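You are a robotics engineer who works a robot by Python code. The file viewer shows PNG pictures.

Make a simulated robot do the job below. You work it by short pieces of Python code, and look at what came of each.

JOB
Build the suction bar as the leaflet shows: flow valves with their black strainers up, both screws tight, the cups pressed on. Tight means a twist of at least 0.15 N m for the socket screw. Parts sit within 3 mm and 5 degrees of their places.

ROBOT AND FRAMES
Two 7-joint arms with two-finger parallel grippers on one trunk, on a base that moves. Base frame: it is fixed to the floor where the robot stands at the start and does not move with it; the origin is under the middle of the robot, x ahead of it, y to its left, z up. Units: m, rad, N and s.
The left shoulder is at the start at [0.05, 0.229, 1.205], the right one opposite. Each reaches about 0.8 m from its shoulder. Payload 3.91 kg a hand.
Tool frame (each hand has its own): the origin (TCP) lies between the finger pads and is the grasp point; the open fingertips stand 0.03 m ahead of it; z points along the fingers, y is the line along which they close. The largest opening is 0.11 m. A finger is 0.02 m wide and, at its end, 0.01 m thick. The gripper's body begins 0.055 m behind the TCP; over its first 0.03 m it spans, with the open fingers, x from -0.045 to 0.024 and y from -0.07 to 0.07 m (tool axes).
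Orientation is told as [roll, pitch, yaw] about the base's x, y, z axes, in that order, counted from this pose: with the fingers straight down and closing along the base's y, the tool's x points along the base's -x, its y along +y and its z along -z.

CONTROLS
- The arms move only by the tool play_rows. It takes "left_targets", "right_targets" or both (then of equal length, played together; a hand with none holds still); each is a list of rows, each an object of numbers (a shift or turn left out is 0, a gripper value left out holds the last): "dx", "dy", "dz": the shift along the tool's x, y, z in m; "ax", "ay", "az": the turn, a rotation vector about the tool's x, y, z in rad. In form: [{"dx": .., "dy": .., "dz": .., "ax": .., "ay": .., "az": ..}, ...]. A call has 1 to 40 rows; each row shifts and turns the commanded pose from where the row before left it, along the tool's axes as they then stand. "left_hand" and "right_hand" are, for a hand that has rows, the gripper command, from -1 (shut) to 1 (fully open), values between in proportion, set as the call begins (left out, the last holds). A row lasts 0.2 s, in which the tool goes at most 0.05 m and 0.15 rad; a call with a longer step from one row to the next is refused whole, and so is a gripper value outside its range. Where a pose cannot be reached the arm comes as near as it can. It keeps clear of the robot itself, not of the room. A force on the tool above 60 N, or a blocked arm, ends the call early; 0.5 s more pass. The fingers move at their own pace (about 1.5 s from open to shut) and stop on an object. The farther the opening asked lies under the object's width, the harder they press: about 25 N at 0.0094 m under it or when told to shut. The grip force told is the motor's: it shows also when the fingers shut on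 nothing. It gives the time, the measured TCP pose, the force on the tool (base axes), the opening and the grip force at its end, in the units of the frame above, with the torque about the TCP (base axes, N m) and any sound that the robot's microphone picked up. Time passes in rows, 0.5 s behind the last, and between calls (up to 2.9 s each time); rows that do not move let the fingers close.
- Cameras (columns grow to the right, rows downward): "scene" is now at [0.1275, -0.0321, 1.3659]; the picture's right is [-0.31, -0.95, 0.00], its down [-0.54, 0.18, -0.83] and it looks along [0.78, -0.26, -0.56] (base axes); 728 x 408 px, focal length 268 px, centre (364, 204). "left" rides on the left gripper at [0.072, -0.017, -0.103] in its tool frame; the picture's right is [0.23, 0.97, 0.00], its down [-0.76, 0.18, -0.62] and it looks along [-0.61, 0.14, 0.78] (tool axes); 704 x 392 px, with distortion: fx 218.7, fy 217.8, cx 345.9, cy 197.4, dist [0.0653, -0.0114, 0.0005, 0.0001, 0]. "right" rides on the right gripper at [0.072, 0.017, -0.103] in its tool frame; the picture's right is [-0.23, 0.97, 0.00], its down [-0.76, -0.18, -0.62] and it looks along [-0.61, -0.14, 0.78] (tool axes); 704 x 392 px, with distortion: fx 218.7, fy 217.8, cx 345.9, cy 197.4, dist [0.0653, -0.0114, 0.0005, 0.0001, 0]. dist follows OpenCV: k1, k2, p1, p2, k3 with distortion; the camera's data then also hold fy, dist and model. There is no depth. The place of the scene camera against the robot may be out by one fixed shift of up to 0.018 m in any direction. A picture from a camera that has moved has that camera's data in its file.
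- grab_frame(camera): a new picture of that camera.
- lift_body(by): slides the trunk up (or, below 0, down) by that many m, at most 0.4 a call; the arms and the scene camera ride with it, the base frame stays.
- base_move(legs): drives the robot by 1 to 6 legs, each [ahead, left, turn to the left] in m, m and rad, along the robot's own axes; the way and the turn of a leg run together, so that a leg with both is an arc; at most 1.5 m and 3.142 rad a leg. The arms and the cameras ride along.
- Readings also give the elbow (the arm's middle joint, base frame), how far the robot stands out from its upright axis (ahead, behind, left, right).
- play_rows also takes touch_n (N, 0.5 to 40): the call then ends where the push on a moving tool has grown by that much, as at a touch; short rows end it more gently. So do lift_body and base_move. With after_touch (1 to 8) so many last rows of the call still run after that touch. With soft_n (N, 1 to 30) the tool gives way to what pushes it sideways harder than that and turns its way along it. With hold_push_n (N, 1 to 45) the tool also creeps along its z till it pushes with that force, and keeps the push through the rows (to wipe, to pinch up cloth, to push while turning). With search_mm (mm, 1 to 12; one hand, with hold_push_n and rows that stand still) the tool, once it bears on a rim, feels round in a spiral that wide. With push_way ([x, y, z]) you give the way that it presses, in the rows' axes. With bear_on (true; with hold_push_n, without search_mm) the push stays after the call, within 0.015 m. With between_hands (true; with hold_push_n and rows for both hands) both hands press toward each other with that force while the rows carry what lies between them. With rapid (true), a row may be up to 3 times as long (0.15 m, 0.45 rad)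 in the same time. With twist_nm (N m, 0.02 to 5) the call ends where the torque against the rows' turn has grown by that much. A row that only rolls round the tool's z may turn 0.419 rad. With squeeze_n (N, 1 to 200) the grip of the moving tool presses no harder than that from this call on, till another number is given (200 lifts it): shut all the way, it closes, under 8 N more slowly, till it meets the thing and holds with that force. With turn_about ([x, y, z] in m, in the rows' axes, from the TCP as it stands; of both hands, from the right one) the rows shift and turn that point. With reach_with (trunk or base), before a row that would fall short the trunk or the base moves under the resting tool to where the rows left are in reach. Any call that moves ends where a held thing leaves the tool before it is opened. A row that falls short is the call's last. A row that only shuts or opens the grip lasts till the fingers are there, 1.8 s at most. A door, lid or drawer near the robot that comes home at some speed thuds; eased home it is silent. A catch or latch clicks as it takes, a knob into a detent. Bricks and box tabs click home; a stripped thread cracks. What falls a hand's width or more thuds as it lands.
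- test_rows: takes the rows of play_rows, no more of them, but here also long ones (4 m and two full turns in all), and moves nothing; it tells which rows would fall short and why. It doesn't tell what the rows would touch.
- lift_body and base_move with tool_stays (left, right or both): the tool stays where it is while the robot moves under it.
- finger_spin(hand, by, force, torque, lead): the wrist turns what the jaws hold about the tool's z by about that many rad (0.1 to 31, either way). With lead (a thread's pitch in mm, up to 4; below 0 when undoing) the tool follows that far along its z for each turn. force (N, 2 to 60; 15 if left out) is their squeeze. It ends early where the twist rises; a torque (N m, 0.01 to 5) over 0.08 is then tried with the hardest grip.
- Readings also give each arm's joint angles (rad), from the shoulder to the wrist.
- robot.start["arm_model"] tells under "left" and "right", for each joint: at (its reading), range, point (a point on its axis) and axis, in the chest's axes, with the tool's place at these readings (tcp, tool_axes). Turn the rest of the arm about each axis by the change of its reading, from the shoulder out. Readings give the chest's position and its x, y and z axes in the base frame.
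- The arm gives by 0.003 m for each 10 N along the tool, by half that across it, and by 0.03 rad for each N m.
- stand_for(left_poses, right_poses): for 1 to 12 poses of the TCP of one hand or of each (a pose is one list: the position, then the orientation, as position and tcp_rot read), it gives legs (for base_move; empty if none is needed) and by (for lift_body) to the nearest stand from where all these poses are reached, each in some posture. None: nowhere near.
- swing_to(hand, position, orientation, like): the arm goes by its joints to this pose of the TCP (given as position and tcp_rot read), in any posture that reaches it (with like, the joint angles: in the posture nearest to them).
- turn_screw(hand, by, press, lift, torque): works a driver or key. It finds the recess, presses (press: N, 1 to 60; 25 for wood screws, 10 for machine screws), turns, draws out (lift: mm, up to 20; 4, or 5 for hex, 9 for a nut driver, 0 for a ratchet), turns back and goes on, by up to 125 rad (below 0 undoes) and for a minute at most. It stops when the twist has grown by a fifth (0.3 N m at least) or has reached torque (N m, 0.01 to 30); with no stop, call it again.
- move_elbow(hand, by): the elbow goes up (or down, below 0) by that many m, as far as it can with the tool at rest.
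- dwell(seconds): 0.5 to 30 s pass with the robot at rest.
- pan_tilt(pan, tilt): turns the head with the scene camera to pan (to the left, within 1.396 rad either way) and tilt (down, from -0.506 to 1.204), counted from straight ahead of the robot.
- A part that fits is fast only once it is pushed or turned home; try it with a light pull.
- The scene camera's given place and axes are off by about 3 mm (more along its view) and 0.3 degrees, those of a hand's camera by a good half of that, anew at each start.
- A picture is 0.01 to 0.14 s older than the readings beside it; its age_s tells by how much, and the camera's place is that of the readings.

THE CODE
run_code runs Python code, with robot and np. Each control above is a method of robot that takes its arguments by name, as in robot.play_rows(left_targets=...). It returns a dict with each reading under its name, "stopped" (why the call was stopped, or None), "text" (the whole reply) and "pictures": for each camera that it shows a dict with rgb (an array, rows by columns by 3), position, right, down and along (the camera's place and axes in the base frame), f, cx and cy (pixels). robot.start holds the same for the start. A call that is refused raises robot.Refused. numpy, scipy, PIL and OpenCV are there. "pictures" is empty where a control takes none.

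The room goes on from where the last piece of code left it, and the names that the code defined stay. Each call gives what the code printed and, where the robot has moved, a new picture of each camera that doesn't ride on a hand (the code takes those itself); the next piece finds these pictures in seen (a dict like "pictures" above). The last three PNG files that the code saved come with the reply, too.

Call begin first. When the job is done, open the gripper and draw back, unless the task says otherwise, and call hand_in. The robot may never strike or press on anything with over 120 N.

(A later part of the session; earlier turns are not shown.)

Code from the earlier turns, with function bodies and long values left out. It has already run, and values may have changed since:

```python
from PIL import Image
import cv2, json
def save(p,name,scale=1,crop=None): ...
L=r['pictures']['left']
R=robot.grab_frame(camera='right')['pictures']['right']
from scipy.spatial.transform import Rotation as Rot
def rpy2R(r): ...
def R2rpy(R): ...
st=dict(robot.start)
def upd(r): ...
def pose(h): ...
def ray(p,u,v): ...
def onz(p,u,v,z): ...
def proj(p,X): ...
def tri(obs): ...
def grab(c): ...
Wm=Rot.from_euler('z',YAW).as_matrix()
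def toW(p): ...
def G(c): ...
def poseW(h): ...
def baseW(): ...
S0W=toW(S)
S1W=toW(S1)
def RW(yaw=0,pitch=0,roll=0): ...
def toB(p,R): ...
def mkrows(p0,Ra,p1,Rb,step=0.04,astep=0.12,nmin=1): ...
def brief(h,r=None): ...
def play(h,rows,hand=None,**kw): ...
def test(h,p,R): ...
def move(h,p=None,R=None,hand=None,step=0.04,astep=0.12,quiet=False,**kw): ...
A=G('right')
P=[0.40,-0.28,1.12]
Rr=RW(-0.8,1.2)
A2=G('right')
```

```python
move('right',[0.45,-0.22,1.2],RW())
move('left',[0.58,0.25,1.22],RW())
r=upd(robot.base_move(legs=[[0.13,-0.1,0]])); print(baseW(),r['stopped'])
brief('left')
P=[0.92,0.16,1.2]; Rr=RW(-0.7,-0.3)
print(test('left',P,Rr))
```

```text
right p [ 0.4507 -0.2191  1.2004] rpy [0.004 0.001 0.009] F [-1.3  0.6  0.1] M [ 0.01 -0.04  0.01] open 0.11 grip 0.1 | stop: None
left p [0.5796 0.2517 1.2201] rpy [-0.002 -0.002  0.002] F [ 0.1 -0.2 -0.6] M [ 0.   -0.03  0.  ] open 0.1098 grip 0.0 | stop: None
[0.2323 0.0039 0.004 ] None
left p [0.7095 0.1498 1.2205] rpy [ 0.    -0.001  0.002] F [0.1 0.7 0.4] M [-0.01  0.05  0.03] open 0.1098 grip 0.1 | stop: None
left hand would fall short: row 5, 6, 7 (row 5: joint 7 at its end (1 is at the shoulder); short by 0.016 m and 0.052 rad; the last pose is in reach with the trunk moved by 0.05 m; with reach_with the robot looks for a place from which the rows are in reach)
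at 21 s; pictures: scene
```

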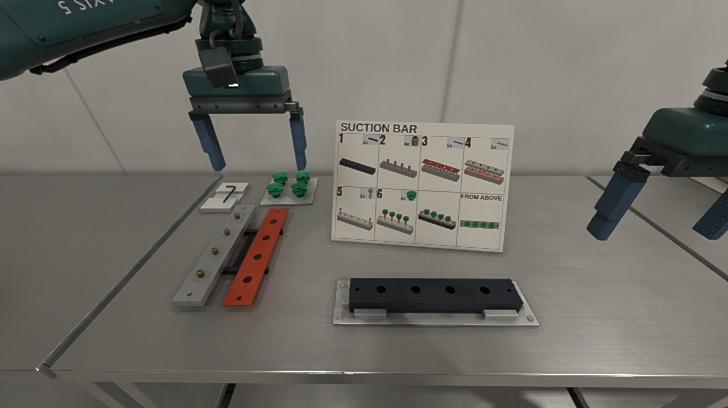

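```python
S2=G('scene'); save(S2,'s',7,(325,115,520,255))
print(tri([(S0W,361,98),(S1W,375,107),(S2,335.5,120.5)]))
print(tri([(S1W,529.5,110),(S2,515,125)]))
print(tri([(S1W,370,211),(S2,331.5,240),(S0W,355,193)]))
print(tri([(S1W,520,220),(S2,503,252),(S0W,489,203)]))
AM=robot.start['arm_model']
def fk(h,q):
    m=AM[h];T=np.eye(4);pts=[]
    for i in range(7):
        a=np.array(m['axis'][i]);a=a/np.linalg.norm(a);c=np.array(m['point'][i])
        pts.append((T@np.r_[c,1])[:3])
        Ri=Rot.from_rotvec(a*(q[i]-m['at'][i])).as_matrix();Ti=np.eye(4);Ti[:3,:3]=Ri;Ti[:3,3]=c-Ri@c
        T=T@Ti
    return (T@np.r_[m['tcp'],1])[:3],T[:3,:3]@np.array(m['tool_axes']).T,np.array(pts)
def chestW(): return Wm.T@st['chest position'],Wm.T@np.array(st['chest axes']).T
c,C=chestW();p,R_,_=fk('left',st['left_joint angles']);print(c+C@p,C@R_,poseW('left'))
print(st['left_joint angles'],st['right_joint angles'])
for P,Rr in(([0.92,0.2,1.2],RW(0,-0.3,-0.4)),([0.95,0.2,1.2],RW(0,-0.5,-0.4)),([0.95,0.2,1.15],RW(0,-0.6,-0.4))):
    print(test('left',P,Rr))
```

```text
(array([1.0141, 0.0708, 1.1649]), [0.001, 0.0005, 0.0006])
(array([ 0.9817, -0.3498,  1.1649]), [0.0004, 0.0004])
(array([0.8803, 0.0845, 0.8967]), [0.0009, 0.0015, 0.0015])
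(array([ 0.827 , -0.333 ,  0.9064]), [0.0014, 0.0011, 0.001])
[0.7087 0.1496 1.2196] [[-0.9999 -0.001  -0.0001]
 [-0.001   0.9999 -0.0002]
 [ 0.0001 -0.0002 -1.    ]] (array([0.7095, 0.1498, 1.2205]), array([[-1.   , -0.002,  0.001],
       [-0.002,  1.   ,  0.   ],
       [-0.001,  0.   , -1.   ]]))
[2.04, 0.548, -1.609, 1.456, -1.19, 1.817, -2.194] [-0.291, 2.058, 0.681, 1.997, -1.002, 1.665, -2.457]
left hand would fall short: row 6 (row 6: joint 7 at its end (1 is at the shoulder); short by 0.009 m and 0.017 rad; another posture of the arm reaches the last pose; with reach_with the robot looks for a place from which the rows are in reach)
left hand would fall short: row 7 (row 7: joint 7 at its end (1 is at the shoulder); short by 0.011 m and 0.017 rad; another posture of the arm reaches the last pose; with reach_with the robot looks for a place from which the rows are in reach)
every row is in reach
at 21 s; pictures: scene, s.png
```

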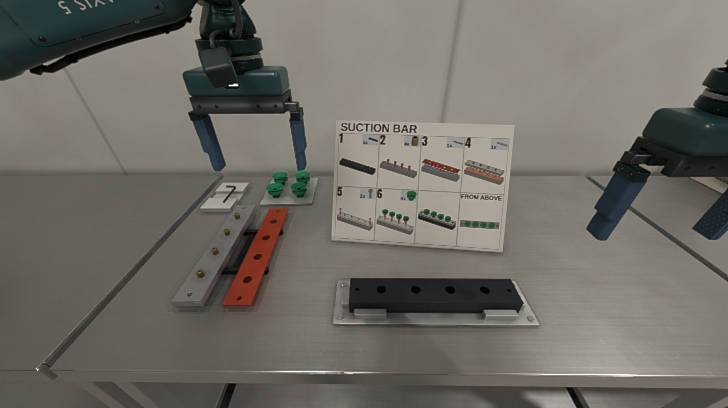

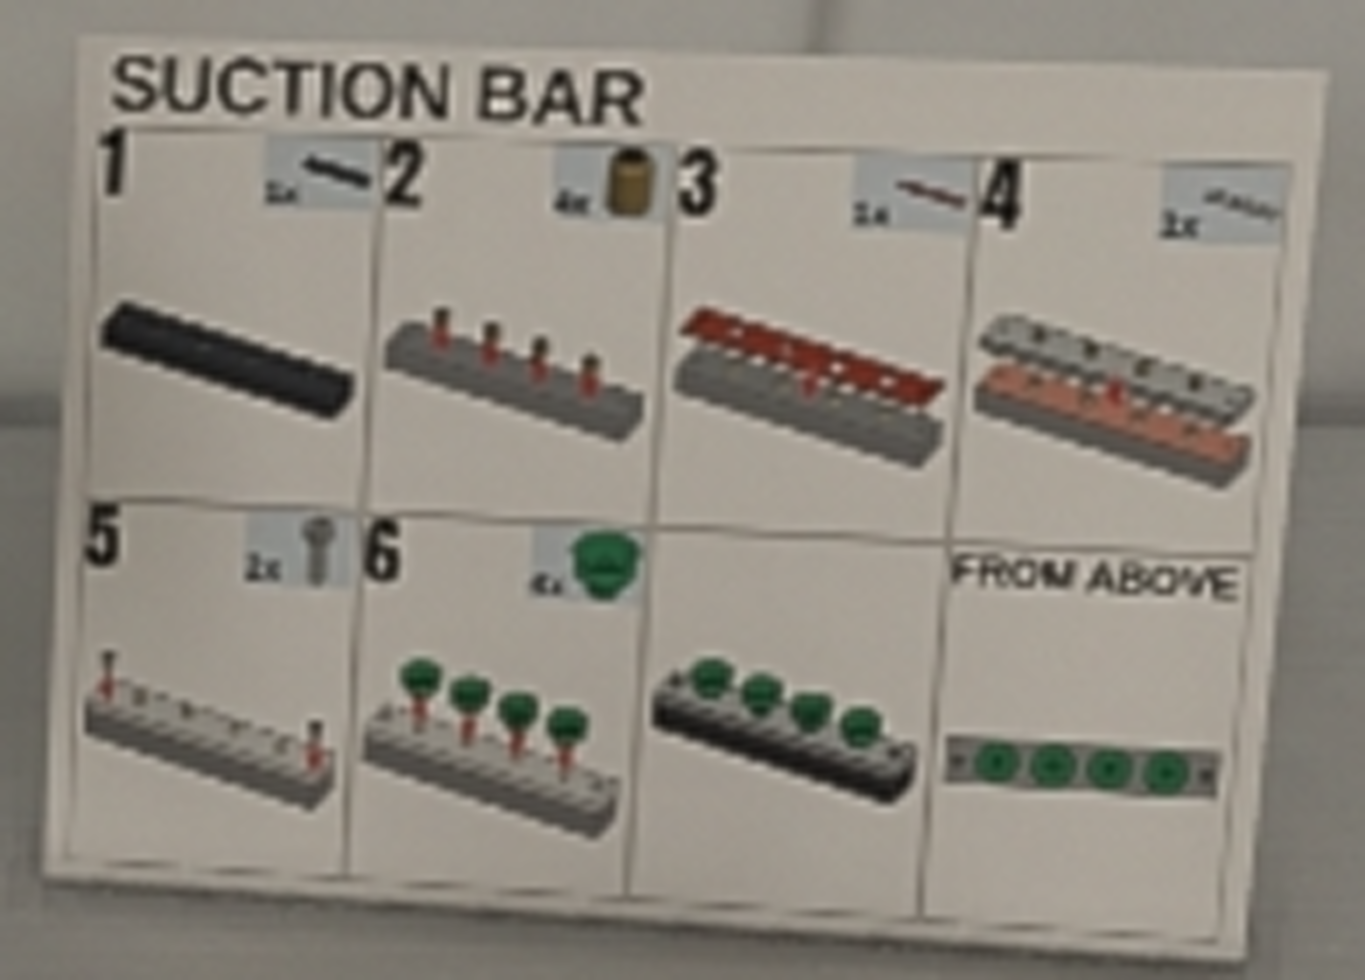

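```python
move('left',[0.95,0.22,1.15],RW(0,-0.6,-0.4))
A=G('left'); save(A['rgb'][::-1,::-1],'a',2)
```

```text
left p [0.9477 0.2199 1.1502] rpy [-0.391 -0.594 -0.006] F [ 0.6 -0.4 -0.1] M [-0.    0.01  0.01] open 0.1098 grip 0.1 | stop: None
at 24 s; pictures: scene, a.png
```

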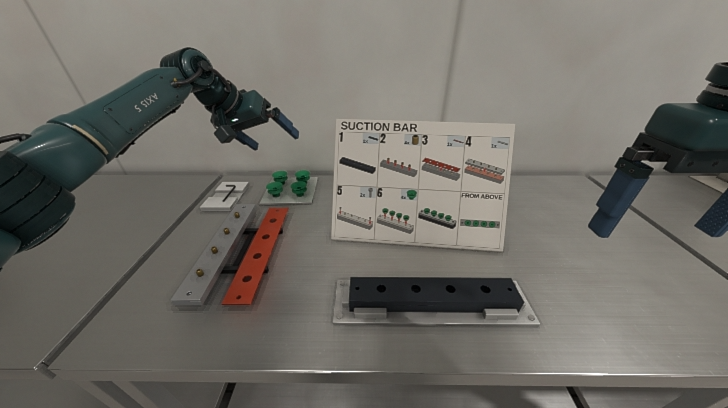

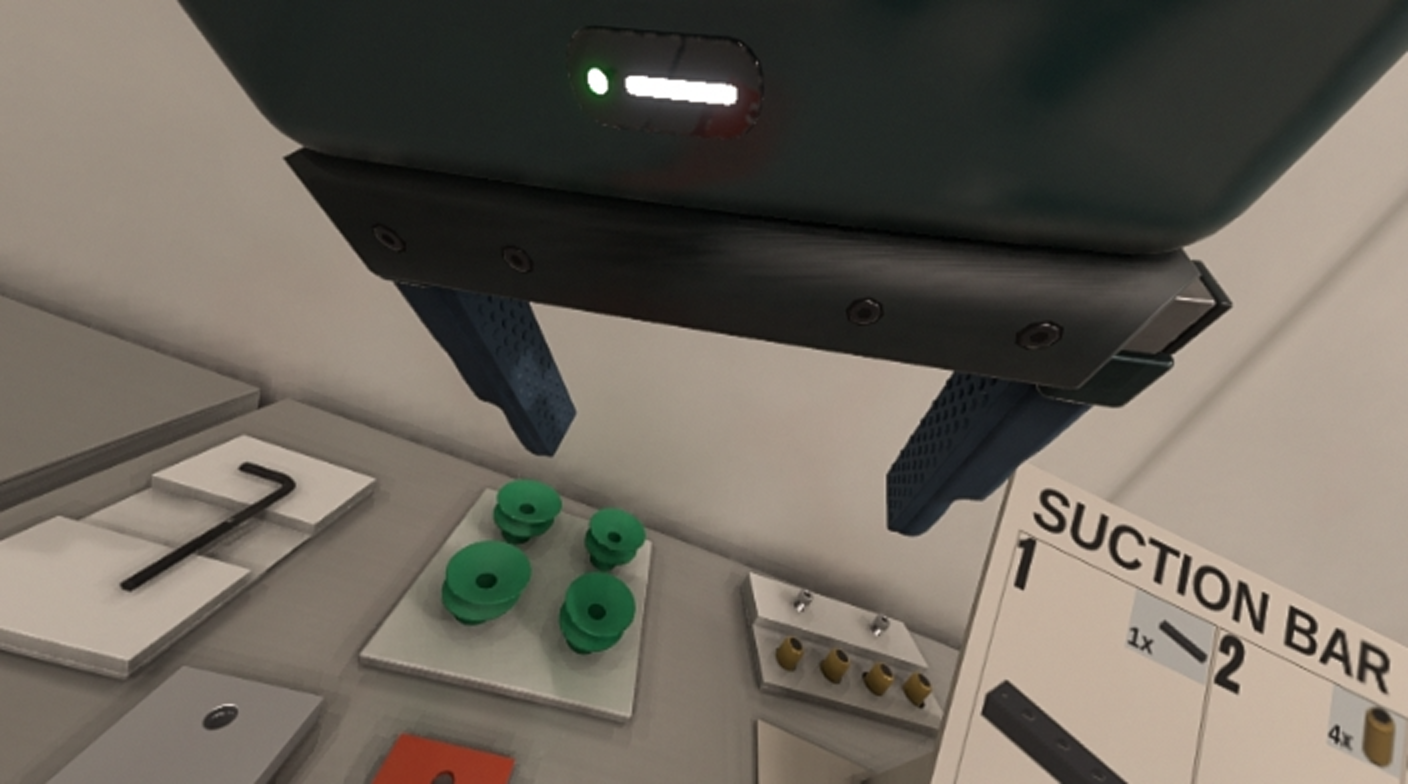

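```python
def flip(p): return p['rgb'][::-1,::-1]
def show(p,name,c=None,half=(60,45),scale=10,grid=10):
    "crop round pixel c with labelled ticks (raw pixel coordinates)"
    im=np.asarray(p['rgb']).astype(np.uint8);H,Wd=im.shape[:2]
    if c is not None and len(c)==3: c=proj(p,c)[0]
    x0=int(max(0,min(Wd-2*half[0],c[0]-half[0])));y0=int(max(0,min(H-2*half[1],c[1]-half[1])))
    cr=cv2.resize(im[y0:y0+2*half[1],x0:x0+2*half[0]],None,fx=scale,fy=scale,interpolation=cv2.INTER_CUBIC)
    cr=np.ascontiguousarray(cr)
    for x in range((x0//grid+1)*grid,x0+2*half[0],grid):
        X=int((x-x0+.5)*scale);cv2.line(cr,(X,0),(X,8),(255,255,0),1);cv2.putText(cr,str(x),(X-12,20),0,.4,(255,255,0),1)
    for y in range((y0//grid+1)*grid,y0+2*half[1],grid):
        Y=int((y-y0+.5)*scale);cv2.line(cr,(0,Y),(8,Y),(255,255,0),1);cv2.putText(cr,str(y),(10,Y+4),0,.4,(255,255,0),1)
    Image.fromarray(cr).save(name+'.png');print(name,'origin',x0,y0,'scale',scale)
    return cr,x0,y0
V1=A
show(V1,'a',(280,65))
for P,Rr in(([1.0,0.2,1.08],RW(0,-0.8,-0.5)),([1.02,0.2,1.06],RW(0,-0.9,-0.5))):
    print(test('left',P,Rr))
```

```text
a origin 220 20 scale 10
left hand would fall short: row 1, 2, 3 (row 1: joint 7 at its end (1 is at the shoulder); short by 0.026 m and 0.07 rad; another posture of the arm reaches the last pose; with reach_with the robot looks for a place from which the rows are in reach)
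left hand would fall short: row 1, 2, 3 (row 1: joint 7 at its end (1 is at the shoulder); short by 0.036 m and 0.105 rad; no clear posture reaches the last pose from here; it does with the base 0.1 m ahead and 0.0 to the left; it does with the tool turned by [-0.035, -0.332, 0.401] rad about the base axes; with reach_with the robot looks for a place from which the rows are in reach)
at 24 s; pictures: scene, a.png
```

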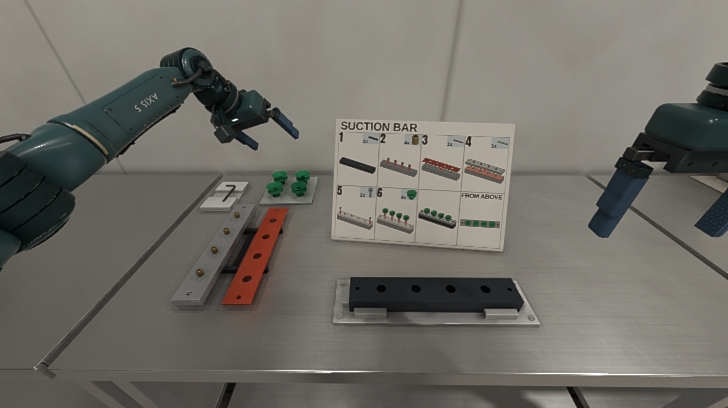

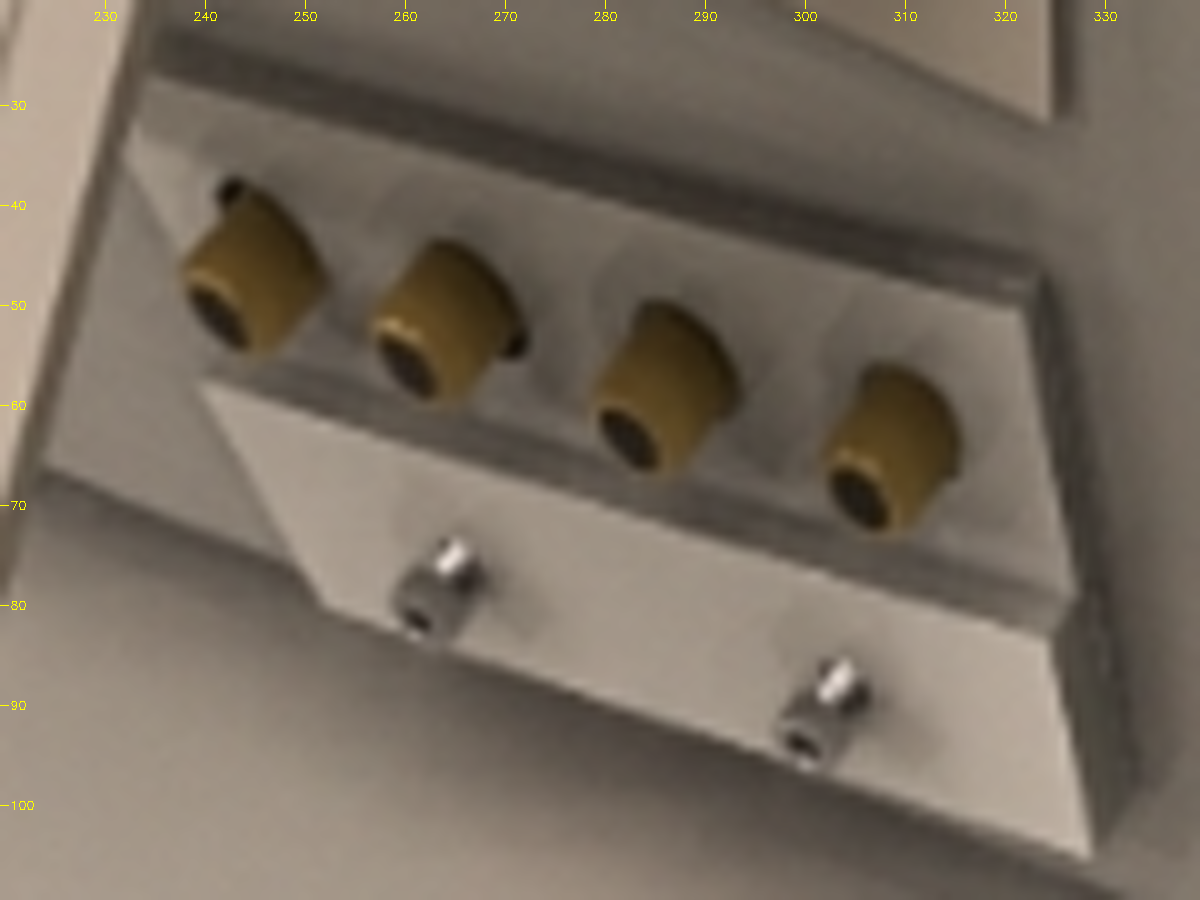

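```python
for u,v in((305.3,69),(241.3,51),(299.7,93.8),(261,81.6)): print(onz(V1,u,v,0.935))
print(st['left_joint angles'])
P,Rr=[0.95,0.27,1.06],RW(0.1,-0.75,-0.35)
t=test('left',P,Rr);print(t)
if t.startswith('every'):
    move('left',P,Rr); V2=G('left'); save(flip(V2),'a',2)
```

```text
[1.0955 0.0372 0.935 ]
[ 1.1076 -0.0939  0.935 ]
[1.1565 0.0106 0.935 ]
[ 1.1645 -0.0803  0.935 ]
[1.618, 0.466, -1.255, 0.759, -1.534, 1.18, -3.016]
every row is in reach
left p [0.9522 0.2708 1.0592] rpy [-0.363 -0.748  0.106] F [-0.4  0.4  0.5] M [0.01 0.   0.  ] open 0.1098 grip 0.0 | stop: None
at 25 s; pictures: scene, a.png
```

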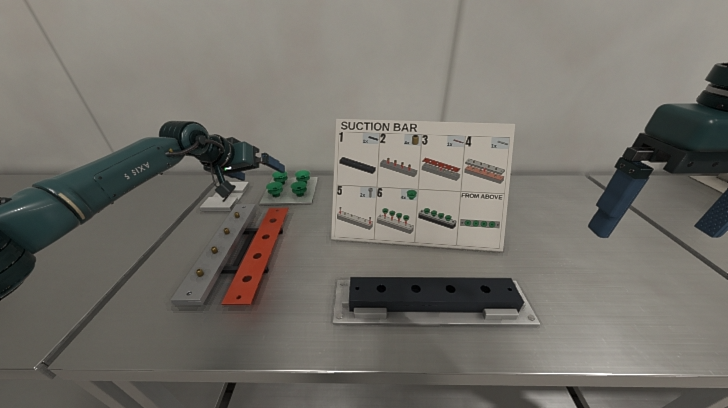

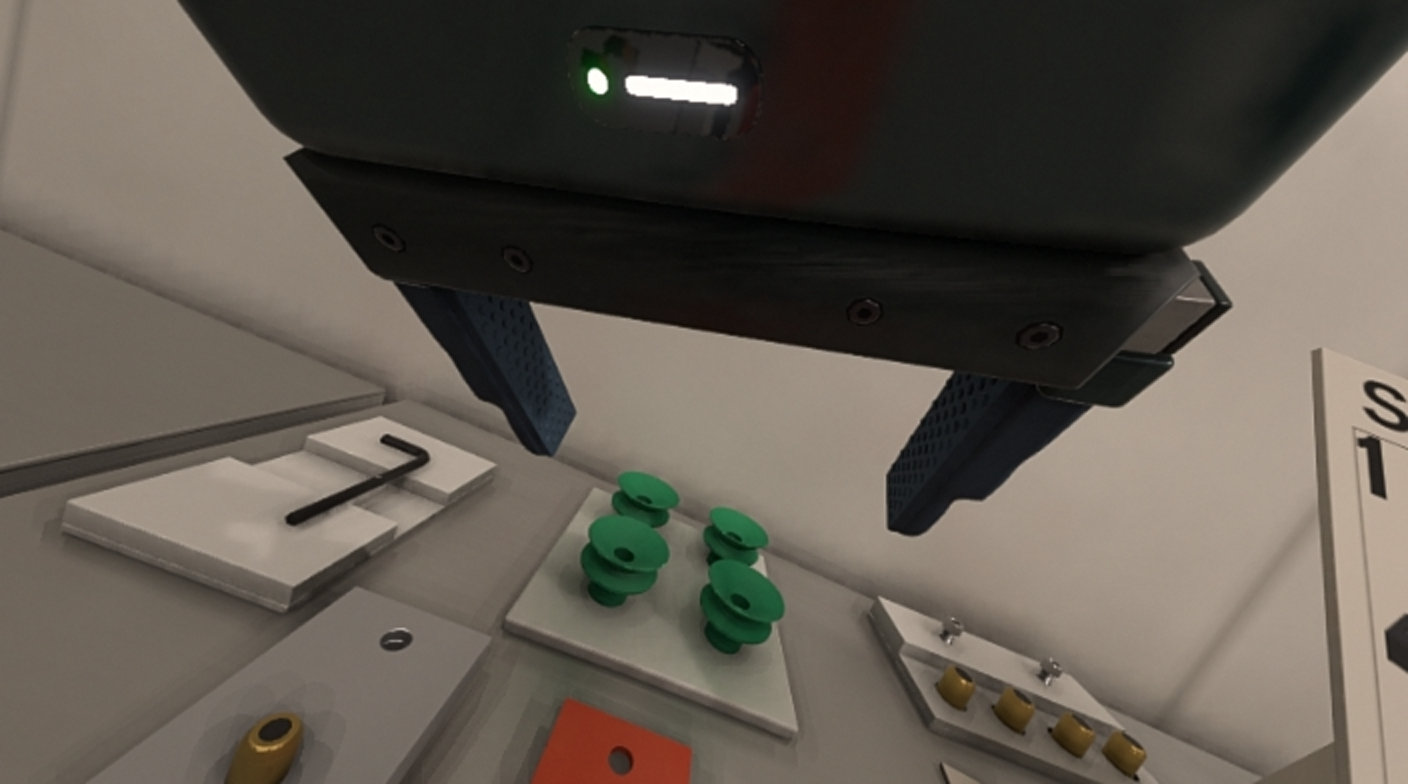

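```python
def uf(X,Y,s=2): return 703-((X+.5)/s-.5),391-((Y+.5)/s-.5)
show(V2,'a',(185,48))
def T2(a,b,n=''): 
    X,e=tri([(V1,*uf(*a)),(V2,*uf(*b))]);print(n,X,e);return X
T2((486,580),(624,554),'cupNL');T2((597,612),(740,601),'cupNR');T2((528,508),(644,495),'cupFL');T2((614,537),(733,537),'cupFR')
T2((126,585),(291,519),'keytip');T2((243,467),(384,438),'keyshort');T2((292,483),(426,455),'keybend')
T2((220,716),(396,640),'coverhole');T2((361,657),(506,621),'cuptrayNL');T2((631,714),(796,732),'cuptrayNR')
T2((751,573),(879,597),'trayFL');T2((758,720),(941,763),'leaflet foot')
T2((403,734),(568,700),'gask');T2((513,756),(691,748),'gask')
T2((262,406),(385,402),'table corner')
T2((1022,462),(1318,349),'leaflet top')
```

```text
a origin 125 3 scale 10
cupNL [1.0657 0.2767 0.9314] [0.0006, 0.0006]
cupNR [1.0681 0.2008 0.9312] [0.0003, 0.0003]
cupFL [1.1376 0.2793 0.9356] [0.0007, 0.0007]
cupFR [1.1458 0.2035 0.9294] [0.0005, 0.0005]
keytip [1.022  0.4262 0.9129] [0.0005, 0.0005]
keyshort [1.1115 0.4545 0.915 ] [0.0005, 0.0005]
keybend [1.1102 0.4246 0.9156] [0.0001, 0.0001]
coverhole [0.9718 0.3409 0.926 ] [0.0006, 0.0006]
cuptrayNL [1.0223 0.3164 0.9025] [0.0003, 0.0003]
cuptrayNR [1.0324 0.1555 0.8991] [0.0009, 0.0009]
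trayFL [1.1804 0.0584 0.9163] [0.0004, 0.0004]
leaflet foot [1.0554 0.0582 0.8979] [0.0001, 0.0001]
gask [0.9866 0.2737 0.9127] [0.0006, 0.0006]
gask [0.9867 0.2191 0.9146] [0.0013, 0.0013]
table corner [1.2022 0.5179 0.893 ] [0.0005, 0.0005]
leaflet top [1.0136 0.0623 1.1636] [0.0004, 0.0004]
at 25 s; pictures: a.png
```

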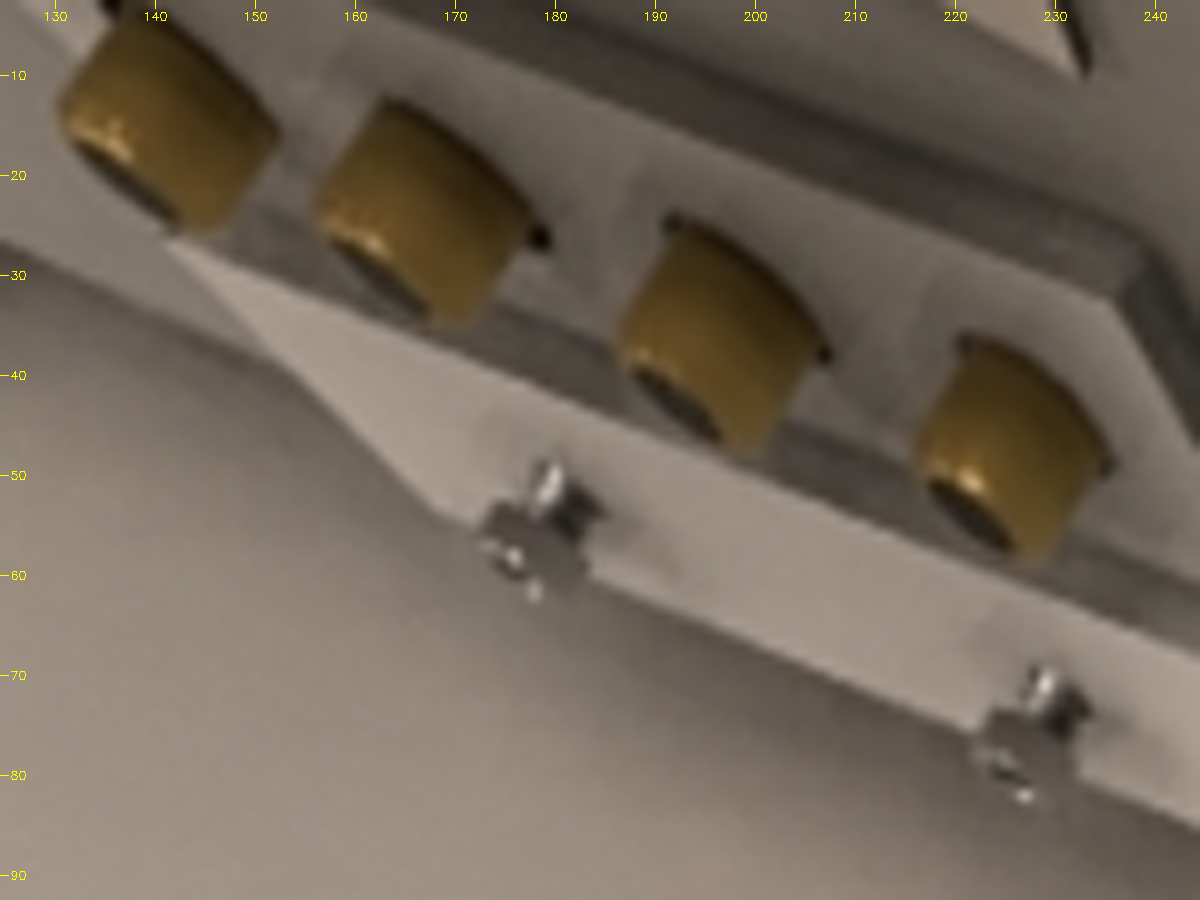

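```python
VAL=[];SCR=[]
for a,b in(((305.3,69),(221.3,54.3)),((282.2,63),(191.8,43.2)),((260.2,56.6),(162.3,30.8)),((241.3,51),(136.8,21))):
    X,e=tri([(V1,*a),(V2,*b)]);print(X,e);VAL.append(X)
for a,b in(((299.7,93.8),(225,79.8)),((261,81.6),(175.6,59.2))):
    X,e=tri([(V1,*a),(V2,*b)]);print(X,e);SCR.append(X)
print(tri([(V1,321.5,50.3),(V2,235.5,32.8)]),tri([(V1,324.5,83),(V2,253,72)]))
for h in('left','right'):
  for P in(VAL[0],VAL[3],SCR[0]):
    for pit in(0,-0.3,-0.6,-0.9):
        print(h,P,pit,robot.stand_for(**{h+'_poses':[toB(P+[0,0,0.02],RW(0,pit))]})['text'].replace('\n',' '))
```

```text
[1.1029 0.031  0.9275] [0.0004, 0.0004]
[ 1.1075 -0.0153  0.9279] [0.0004, 0.0004]
[ 1.1122 -0.0631  0.9268] [0.0008, 0.0008]
[ 1.1153 -0.1041  0.9274] [0.0005, 0.0005]
[1.1558 0.0102 0.935 ] [0.0008, 0.0008]
[ 1.1654 -0.0827  0.9335] [0.0011, 0.0011]
(array([1.0776, 0.0551, 0.9075]), [0.0004, 0.0004]) (array([1.1307, 0.0586, 0.916 ]), [0.001, 0.001])
left [1.1029 0.031  0.9275] 0 legs: None by: None
left [1.1029 0.031  0.9275] -0.3 legs: None by: None
left [1.1029 0.031  0.9275] -0.6 legs: [[0.0, 0.0, -1.047]] by: -0.1
left [1.1029 0.031  0.9275] -0.9 legs: [[0.0, 0.0, -1.047]] by: -0.1
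left [ 1.1153 -0.1041  0.9274] 0 legs: None by: None
left [ 1.1153 -0.1041  0.9274] -0.3 legs: None by: None
left [ 1.1153 -0.1041  0.9274] -0.6 legs: [[0.0, -0.15, 0.0], [0.0, 0.0, -1.047]] by: -0.1
left [ 1.1153 -0.1041  0.9274] -0.9 legs: [[0.0, -0.15, 0.0], [0.0, 0.0, -1.047]] by: -0.1
left [1.1558 0.0102 0.935 ] 0 legs: None by: None
left [1.1558 0.0102 0.935 ] -0.3 legs: None by: None
left [1.1558 0.0102 0.935 ] -0.6 legs: None by: None
left [1.1558 0.0102 0.935 ] -0.9 legs: [[0.0, 0.0, -1.047]] by: -0.1
right [1.1029 0.031  0.9275] 0 legs: None by: None
right [1.1029 0.031  0.9275] -0.3 legs: None by: None
right [1.1029 0.031  0.9275] -0.6 legs: [[0.0, 0.075, 0.0], [0.0, 0.0, 1.047]] by: -0.1
right [1.1029 0.031  0.9275] -0.9 legs: [[0.0, 0.075, 0.0], [0.0, 0.0, 1.047]] by: -0.1
right [ 1.1153 -0.1041  0.9274] 0 legs: None by: None
right [ 1.1153 -0.1041  0.9274] -0.3 legs: None by: None
right [ 1.1153 -0.1041  0.9274] -0.6 legs: [[0.0, 0.0, 1.047]] by: -0.1
right [ 1.1153 -0.1041  0.9274] -0.9 legs: [[0.0, 0.0, 1.047]] by: -0.1
right [1.1558 0.0102 0.935 ] 0 legs: None by: None
right [1.1558 0.0102 0.935 ] -0.3 legs: None by: None
right [1.1558 0.0102 0.935 ] -0.6 legs: None by: None
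right [1.1558 0.0102 0.935 ] -0.9 legs: [[0.0, 0.0, 1.047]] by: -0.1
at 25 s; pictures: scene
```

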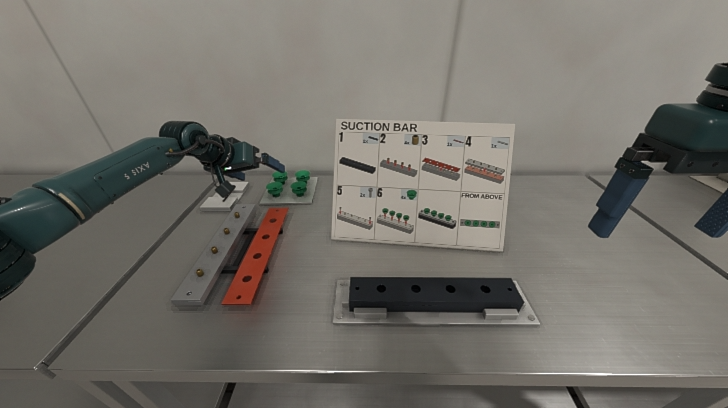

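```python
for P in([0.9,0.2,0.97],[0.93,0.2,0.97],[0.97,0.2,0.97],[1.0,0.2,0.97]):
    print(P,robot.stand_for(left_poses=[toB(P,RW(0.5,0))])['text'].replace('\n',' '))
move('left',[0.75,0.3,1.2],RW(0.3,-0.1))
for h,P,Rr in(('left',[0.55,0.55,1.15],RW(0.8)),('left',[0.28,0.68,1.1],RW(1.57)),('right',[0.28,-0.68,1.1],RW(-1.57))):
    t=test(h,P,Rr);print(t)
    if t.startswith('every'): move(h,P,Rr)
print(st['stands out'],st['left_elbow'],st['right_elbow'],baseW())
```

```text
[0.9, 0.2, 0.97] legs: [[0.0, 0.0, -1.047]] by: 0.0
[0.93, 0.2, 0.97] legs: [[0.0, 0.0, -1.047]] by: 0.0
[0.97, 0.2, 0.97] legs: [[0.0, 0.075, 0.0], [0.0, 0.0, -1.047]] by: 0.0
[1.0, 0.2, 0.97] legs: [[0.0, 0.075, 0.0], [0.0, 0.0, -1.047]] by: 0.0
left p [0.7458 0.2978 1.1993] rpy [-0.001 -0.108  0.306] F [ 0.   0.  -0.6] M [ 0.01  0.03 -0.01] open 0.1098 grip 0.1 | stop: None
left hand would fall short: row 9 (row 9: joint 6 at its end (1 is at the shoulder); short by 0.032 m and 0.052 rad; another posture of the arm reaches the last pose; with reach_with the robot looks for a place from which the rows are in reach)
every row is in reach
left p [0.2799 0.6804 1.104 ] rpy [ 0.003 -0.004  1.564] F [-0.8  0.3 -0.1] M [-0.01 -0.03 -0.02] open 0.1098 grip 0.1 | stop: None
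every row is in reach
right p [ 0.2794 -0.6803  1.1006] rpy [ 0.005 -0.002 -1.57 ] F [-0.6 -0.  -0.3] M [-0.    0.01  0.02] open 0.11 grip 0.0 | stop: None
[0.295, 0.295, 0.728, 0.728] [0.235, 0.4007, 1.2551] [-0.0827, -0.4518, 1.2996] [0.2327 0.0036 0.004 ]
at 35 s; pictures: scene
```

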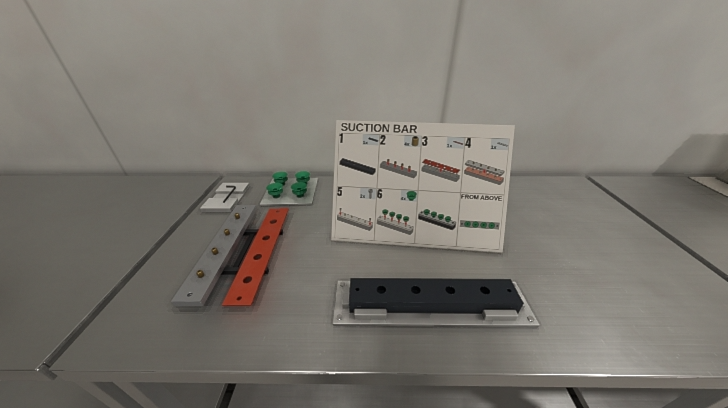

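```python
LW=toW(L);RWp=toW(R)
show(S0W,'a',(290,350),half=(80,55),scale=8)
show(S0W,'b',(590,350),half=(80,55),scale=8)
show(LW,'c',(385,125),half=(80,55),scale=8)
print(tri([(S0W,168,258),(S1W,158,303),(S2,52,369)]))
```

```text
a origin 210 295 scale 8
b origin 510 295 scale 8
c origin 305 70 scale 8
(array([0.5746, 0.5254, 0.8832]), [0.0027, 0.0026, 0.0002])
at 35 s; pictures: a.png, b.png, c.png
```

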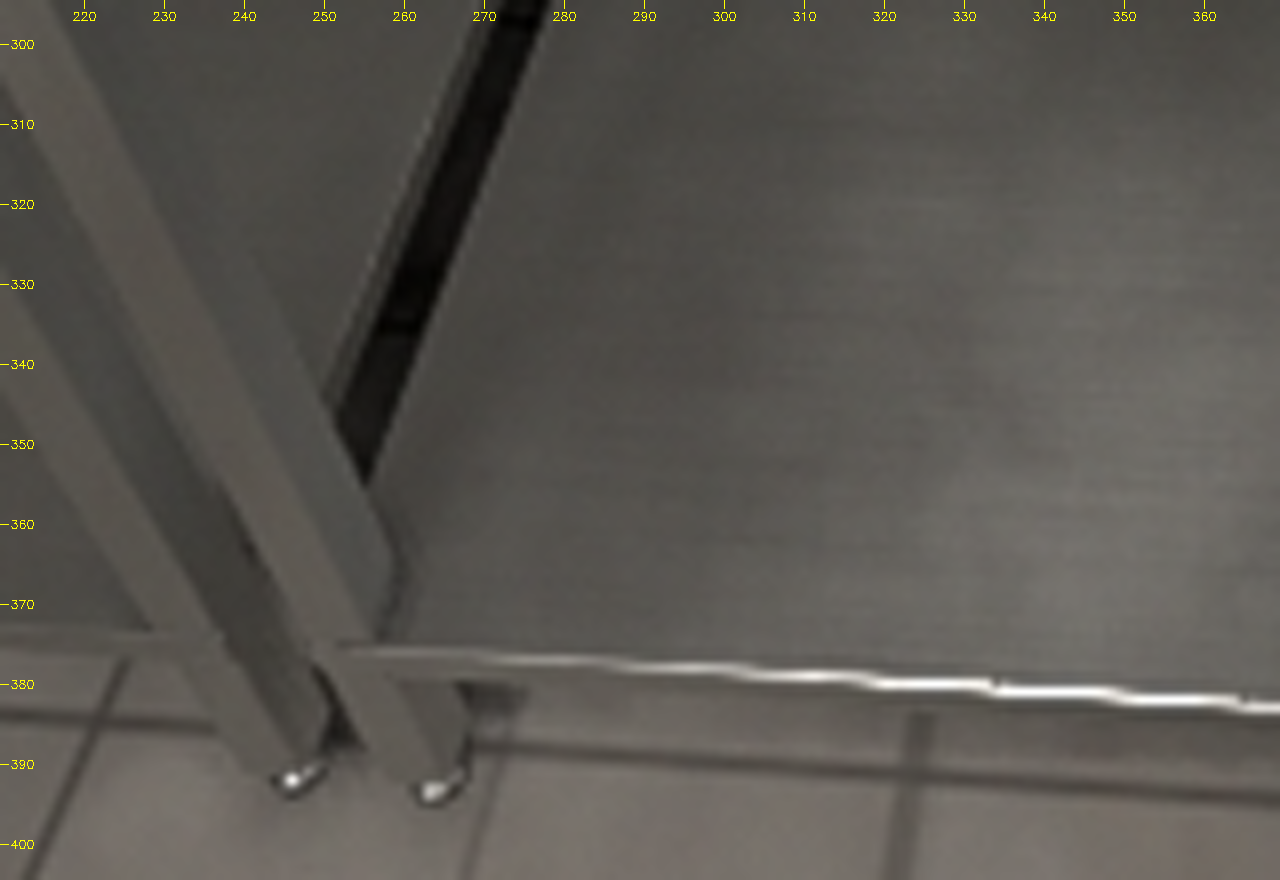

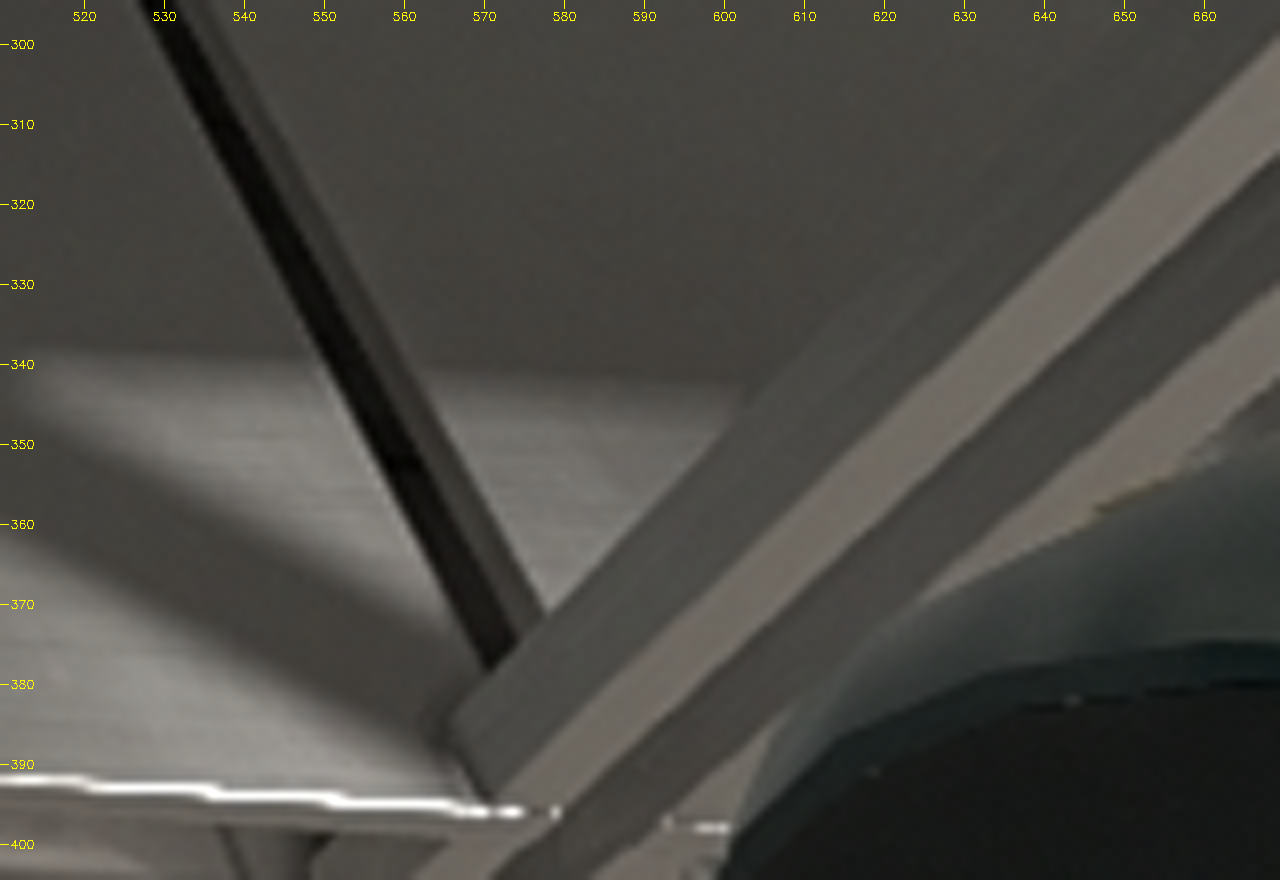

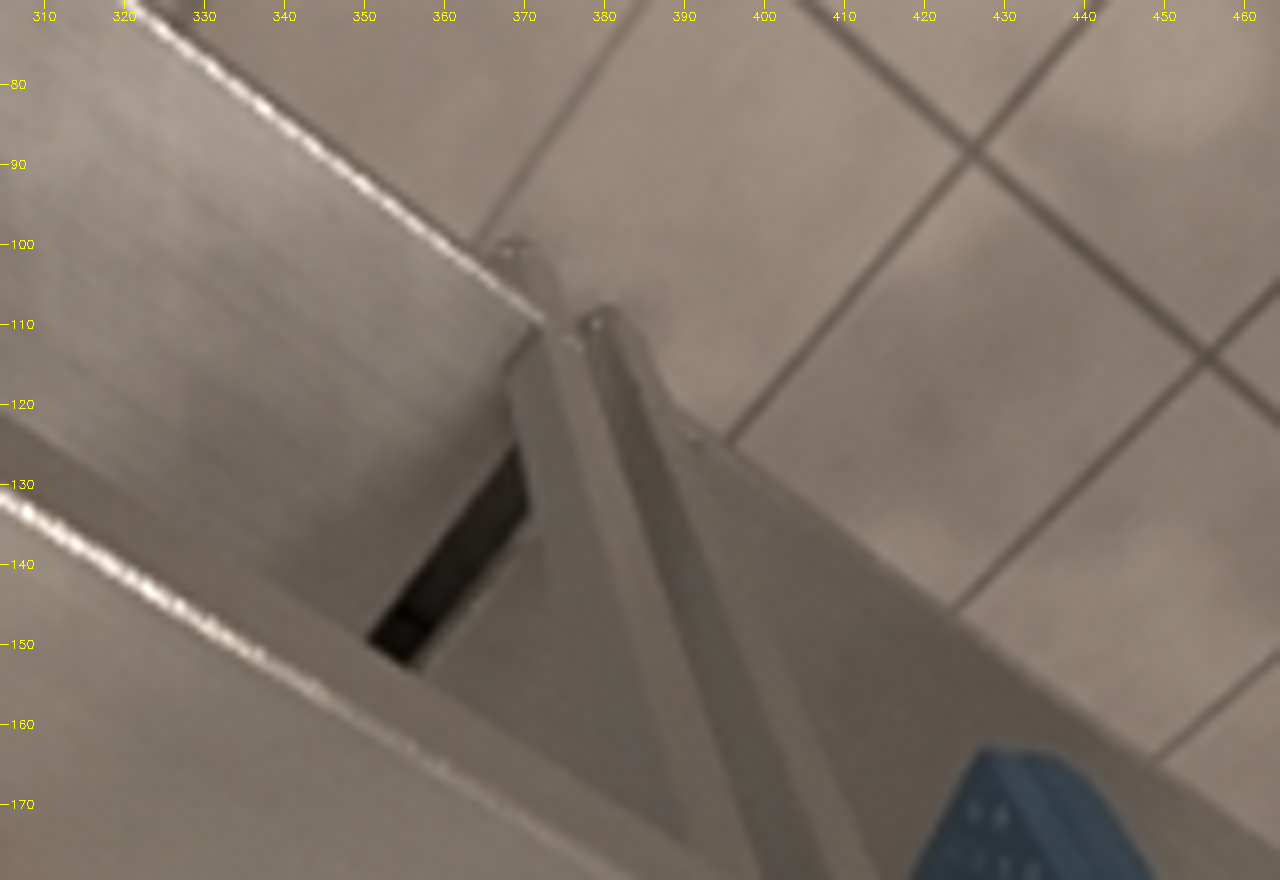

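```python
print('shelf corner',tri([(S0W,256.5,376),(LW,372.5,109.7)]))
print('foot',onz(S0W,264,393.5,0.01),onz(LW,368,101,0.01))
print('edge',onz(LW,340,153,0.895),onz(S2,300,372.5,0.895),onz(S2,700,375,0.895))
q=np.array(AM['left']['at']);
for e in(0.035,0.2,0.4,0.6,1.0):
    q[3]=e;p,R_,pts=fk('left',q);print(e,np.linalg.norm(pts[5]-pts[1]),np.linalg.norm(pts[3]-pts[1]),np.linalg.norm(pts[5]-pts[3]),np.linalg.norm(p-pts[5]))
print(fk('left',np.zeros(7)))
```

```text
shelf corner (array([0.5827, 0.4557, 0.24  ]), [0.0038, 0.0038])
foot [0.6095 0.4814 0.01  ] [0.6018 0.4717 0.01  ]
edge [0.5567 0.2833 0.895 ] [0.565  0.1048 0.895 ] [ 0.5629 -0.5405  0.895 ]
0.035 0.6106553510569365 0.3106256106633837 0.3007307599830785 0.18999999999999997
0.2 0.6109905445436415 0.3106256106633837 0.3007307599830786 0.19000000000000003
0.4 0.6058281165825612 0.3106256106633837 0.3007307599830786 0.18999999999999997
0.6 0.5946141031354637 0.3106256106633837 0.3007307599830787 0.18999999999999997
1.0 0.5545393001568918 0.3106256106633837 0.3007307599830785 0.19
(array([ 0.05  ,  0.2291, -0.8   ]), array([[-1.    , -0.0001, -0.0001],
       [-0.0001,  1.    ,  0.0001],
       [ 0.0001,  0.0001, -1.    ]]), array([[ 0.05  ,  0.1646,  0.    ],
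       [ 0.05  ,  0.229 ,  0.    ],
       [ 0.05  ,  0.229 , -0.093 ],
       [ 0.07  ,  0.229 , -0.31  ],
       [ 0.05  ,  0.229 , -0.4061],
       [ 0.05  ,  0.2291, -0.61  ],
       [ 0.05  ,  0.2291, -0.665 ]]))
at 35 s; pictures: none, as the robot has not moved
```

```python
def safe(h,P,Rr,**kw):
    t=test(h,P,Rr)
    if t.startswith('every'): return move(h,P,Rr,**kw)
    print('NOT MOVED:',t); raise RuntimeError('short')
def goto(n,t,a):
    "drive base to table-frame pose: shift first, then turn"
    b=baseW();d=Rot.from_euler('z',-b[2]).as_matrix()@np.array([n-b[0],t-b[1],0])
    legs=[]
    if np.hypot(d[0],d[1])>0.002: legs.append([float(d[0]),float(d[1]),0])
    if abs(a-b[2])>0.01: legs.append([0,0,float(a-b[2])])
    if legs:
        r=upd(robot.base_move(legs=legs)); print('base',baseW(),r['stopped'],st['clock'])
safe('right',[0.50,-0.30,1.12],RW(-0.5))
safe('left',[0.45,0.48,1.12],RW(1.35))
goto(0.225,0.2,-1.35)
upd(robot.pan_tilt(pan=1.3,tilt=0.6))
brief('left');print(st['left_joint angles'],st['stands out'])
```

```text
right p [ 0.5017 -0.3     1.1182] rpy [-0.004  0.007 -0.501] F [0.4 0.4 0.5] M [ 0.01 -0.01  0.  ] open 0.11 grip 0.0 | stop: None
left p [0.4514 0.481  1.1194] rpy [0.004 0.005 1.354] F [0.5 0.7 0.2] M [ 0.   -0.01  0.01] open 0.1098 grip 0.2 | stop: None
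base [ 0.2254  0.1977 -1.364 ] None 45.3
left p [0.7372 0.0779 1.1205] rpy [ 0.006  0.005 -0.017] F [ 0.4 -0.4  0.5] M [ 0.02  0.02 -0.01] open 0.1098 grip 0.0 | stop: None
[1.267, 2.053, -1.0, 2.159, -1.281, 1.744, -1.616] [0.319, 0.295, 0.573, 0.597]
at 47 s; pictures: scene
```

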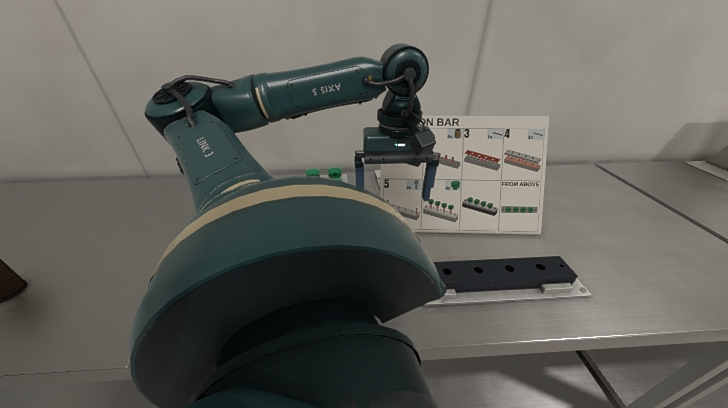

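```python
safe('left',[0.8,0.25,1.12],RW(0))
for P,Rr in(([1.05,0.22,1.06],RW(-1.0,-0.6)),([1.05,0.22,1.06],RW(-0.8,-0.6)),([1.08,0.22,1.06],RW(-1.2,-0.5,0.3)),([1.05,0.22,1.06],RW(-0.5,-0.5,-0.4))):
    print(test('left',P,Rr))
print(st['left_joint angles'],Wm.T@st['left_elbow'])
```

```text
left p [0.7998 0.2495 1.1206] rpy [-0.001 -0.005  0.002] F [0.2 0.2 0.2] M [0.02 0.02 0.02] open 0.1098 grip 0.0 | stop: None
left hand would fall short: row 6, 7, 8, 9, 10 (row 6: joint 7 at its end (1 is at the shoulder); short by 0.013 m and 0.07 rad; another posture of the arm reaches the last pose; with reach_with the robot looks for a place from which the rows are in reach)
left hand would fall short: row 6, 7, 8, 9 (row 6: joint 7 at its end (1 is at the shoulder); short by 0.004 m and 0.017 rad; another posture of the arm reaches the last pose; with reach_with the robot looks for a place from which the rows are in reach)
left hand would fall short: row 7, 8, 9, 10, 11 (row 7: joint 7 at its end (1 is at the shoulder); short by 0.024 m and 0.105 rad; another posture of the arm reaches the last pose; with reach_with the robot looks for a place from which the rows are in reach)
left hand would fall short: row 6, 7, 8 (row 6: joint 7 at its end (1 is at the shoulder); short by 0.021 m and 0.07 rad; another posture of the arm reaches the last pose; with reach_with the robot looks for a place from which the rows are in reach)
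[1.403, 2.52, -1.199, 2.004, -1.332, 1.756, -2.241] [0.6033 0.4647 1.2514]
at 49 s; pictures: scene
```

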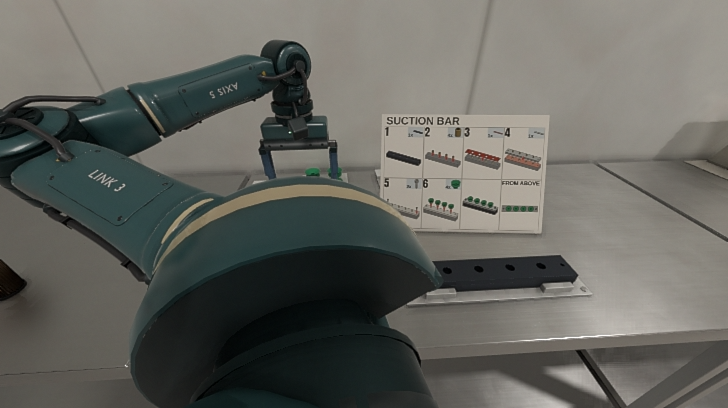

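```python
def RD(az,tilt=0.,spin=0.):
    "tool z leans by tilt toward azimuth az; camera (tool x) on the far/top side; spin about tool z"
    z=np.array([np.sin(tilt)*np.cos(az),np.sin(tilt)*np.sin(az),-np.cos(tilt)])
    x=np.array([np.cos(tilt)*np.cos(az),np.cos(tilt)*np.sin(az),np.sin(tilt)])
    return np.stack([x,np.cross(z,x),z],1)@Rot.from_euler('z',spin).as_matrix()
safe('left',[0.82,0.27,1.1],RD(-1.3,0.0))
for P,Rr in(([1.06,0.2,1.03],RD(-1.3,0.9)),([1.08,0.18,1.03],RD(-1.2,1.1)),([1.05,0.18,1.03],RD(-1.3,1.1))):
    print(test('left',P,Rr))
print(st['left_joint angles'],Wm.T@st['left_elbow'])
```

```text
left p [0.8195 0.2696 1.0996] rpy [0.005 0.    1.844] F [-0.3 -0.2  1. ] M [-0.    0.01 -0.01] open 0.1098 grip 0.1 | stop: None
every row is in reach
every row is in reach
every row is in reach
[1.262, 2.56, -1.307, 1.927, -1.293, 1.569, -0.529] [0.5901 0.4636 1.2889]
at 53 s; pictures: scene
```

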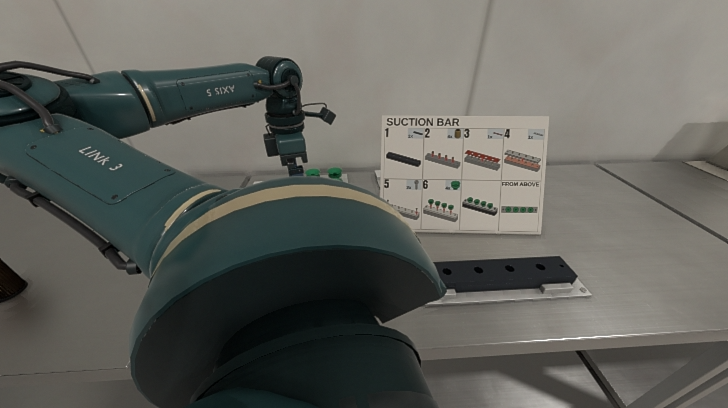

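```python
safe('left',[1.06,0.19,1.03],RD(-1.3,1.15))
V3=G('left');save(V3,'a',2)
print(st['left_joint angles'],Wm.T@st['left_elbow'])
```

```text
left p [1.0596 0.1902 1.0291] rpy [0.001 1.148 1.846] F [ 0.1  0.  -0.3] M [ 0.02 -0.02  0.  ] open 0.1098 grip 0.0 | stop: None
[2.236, 2.066, -1.827, 0.688, -0.89, 1.281, -1.457] [0.7112 0.3477 1.1215]
at 56 s; pictures: scene, a.png
```

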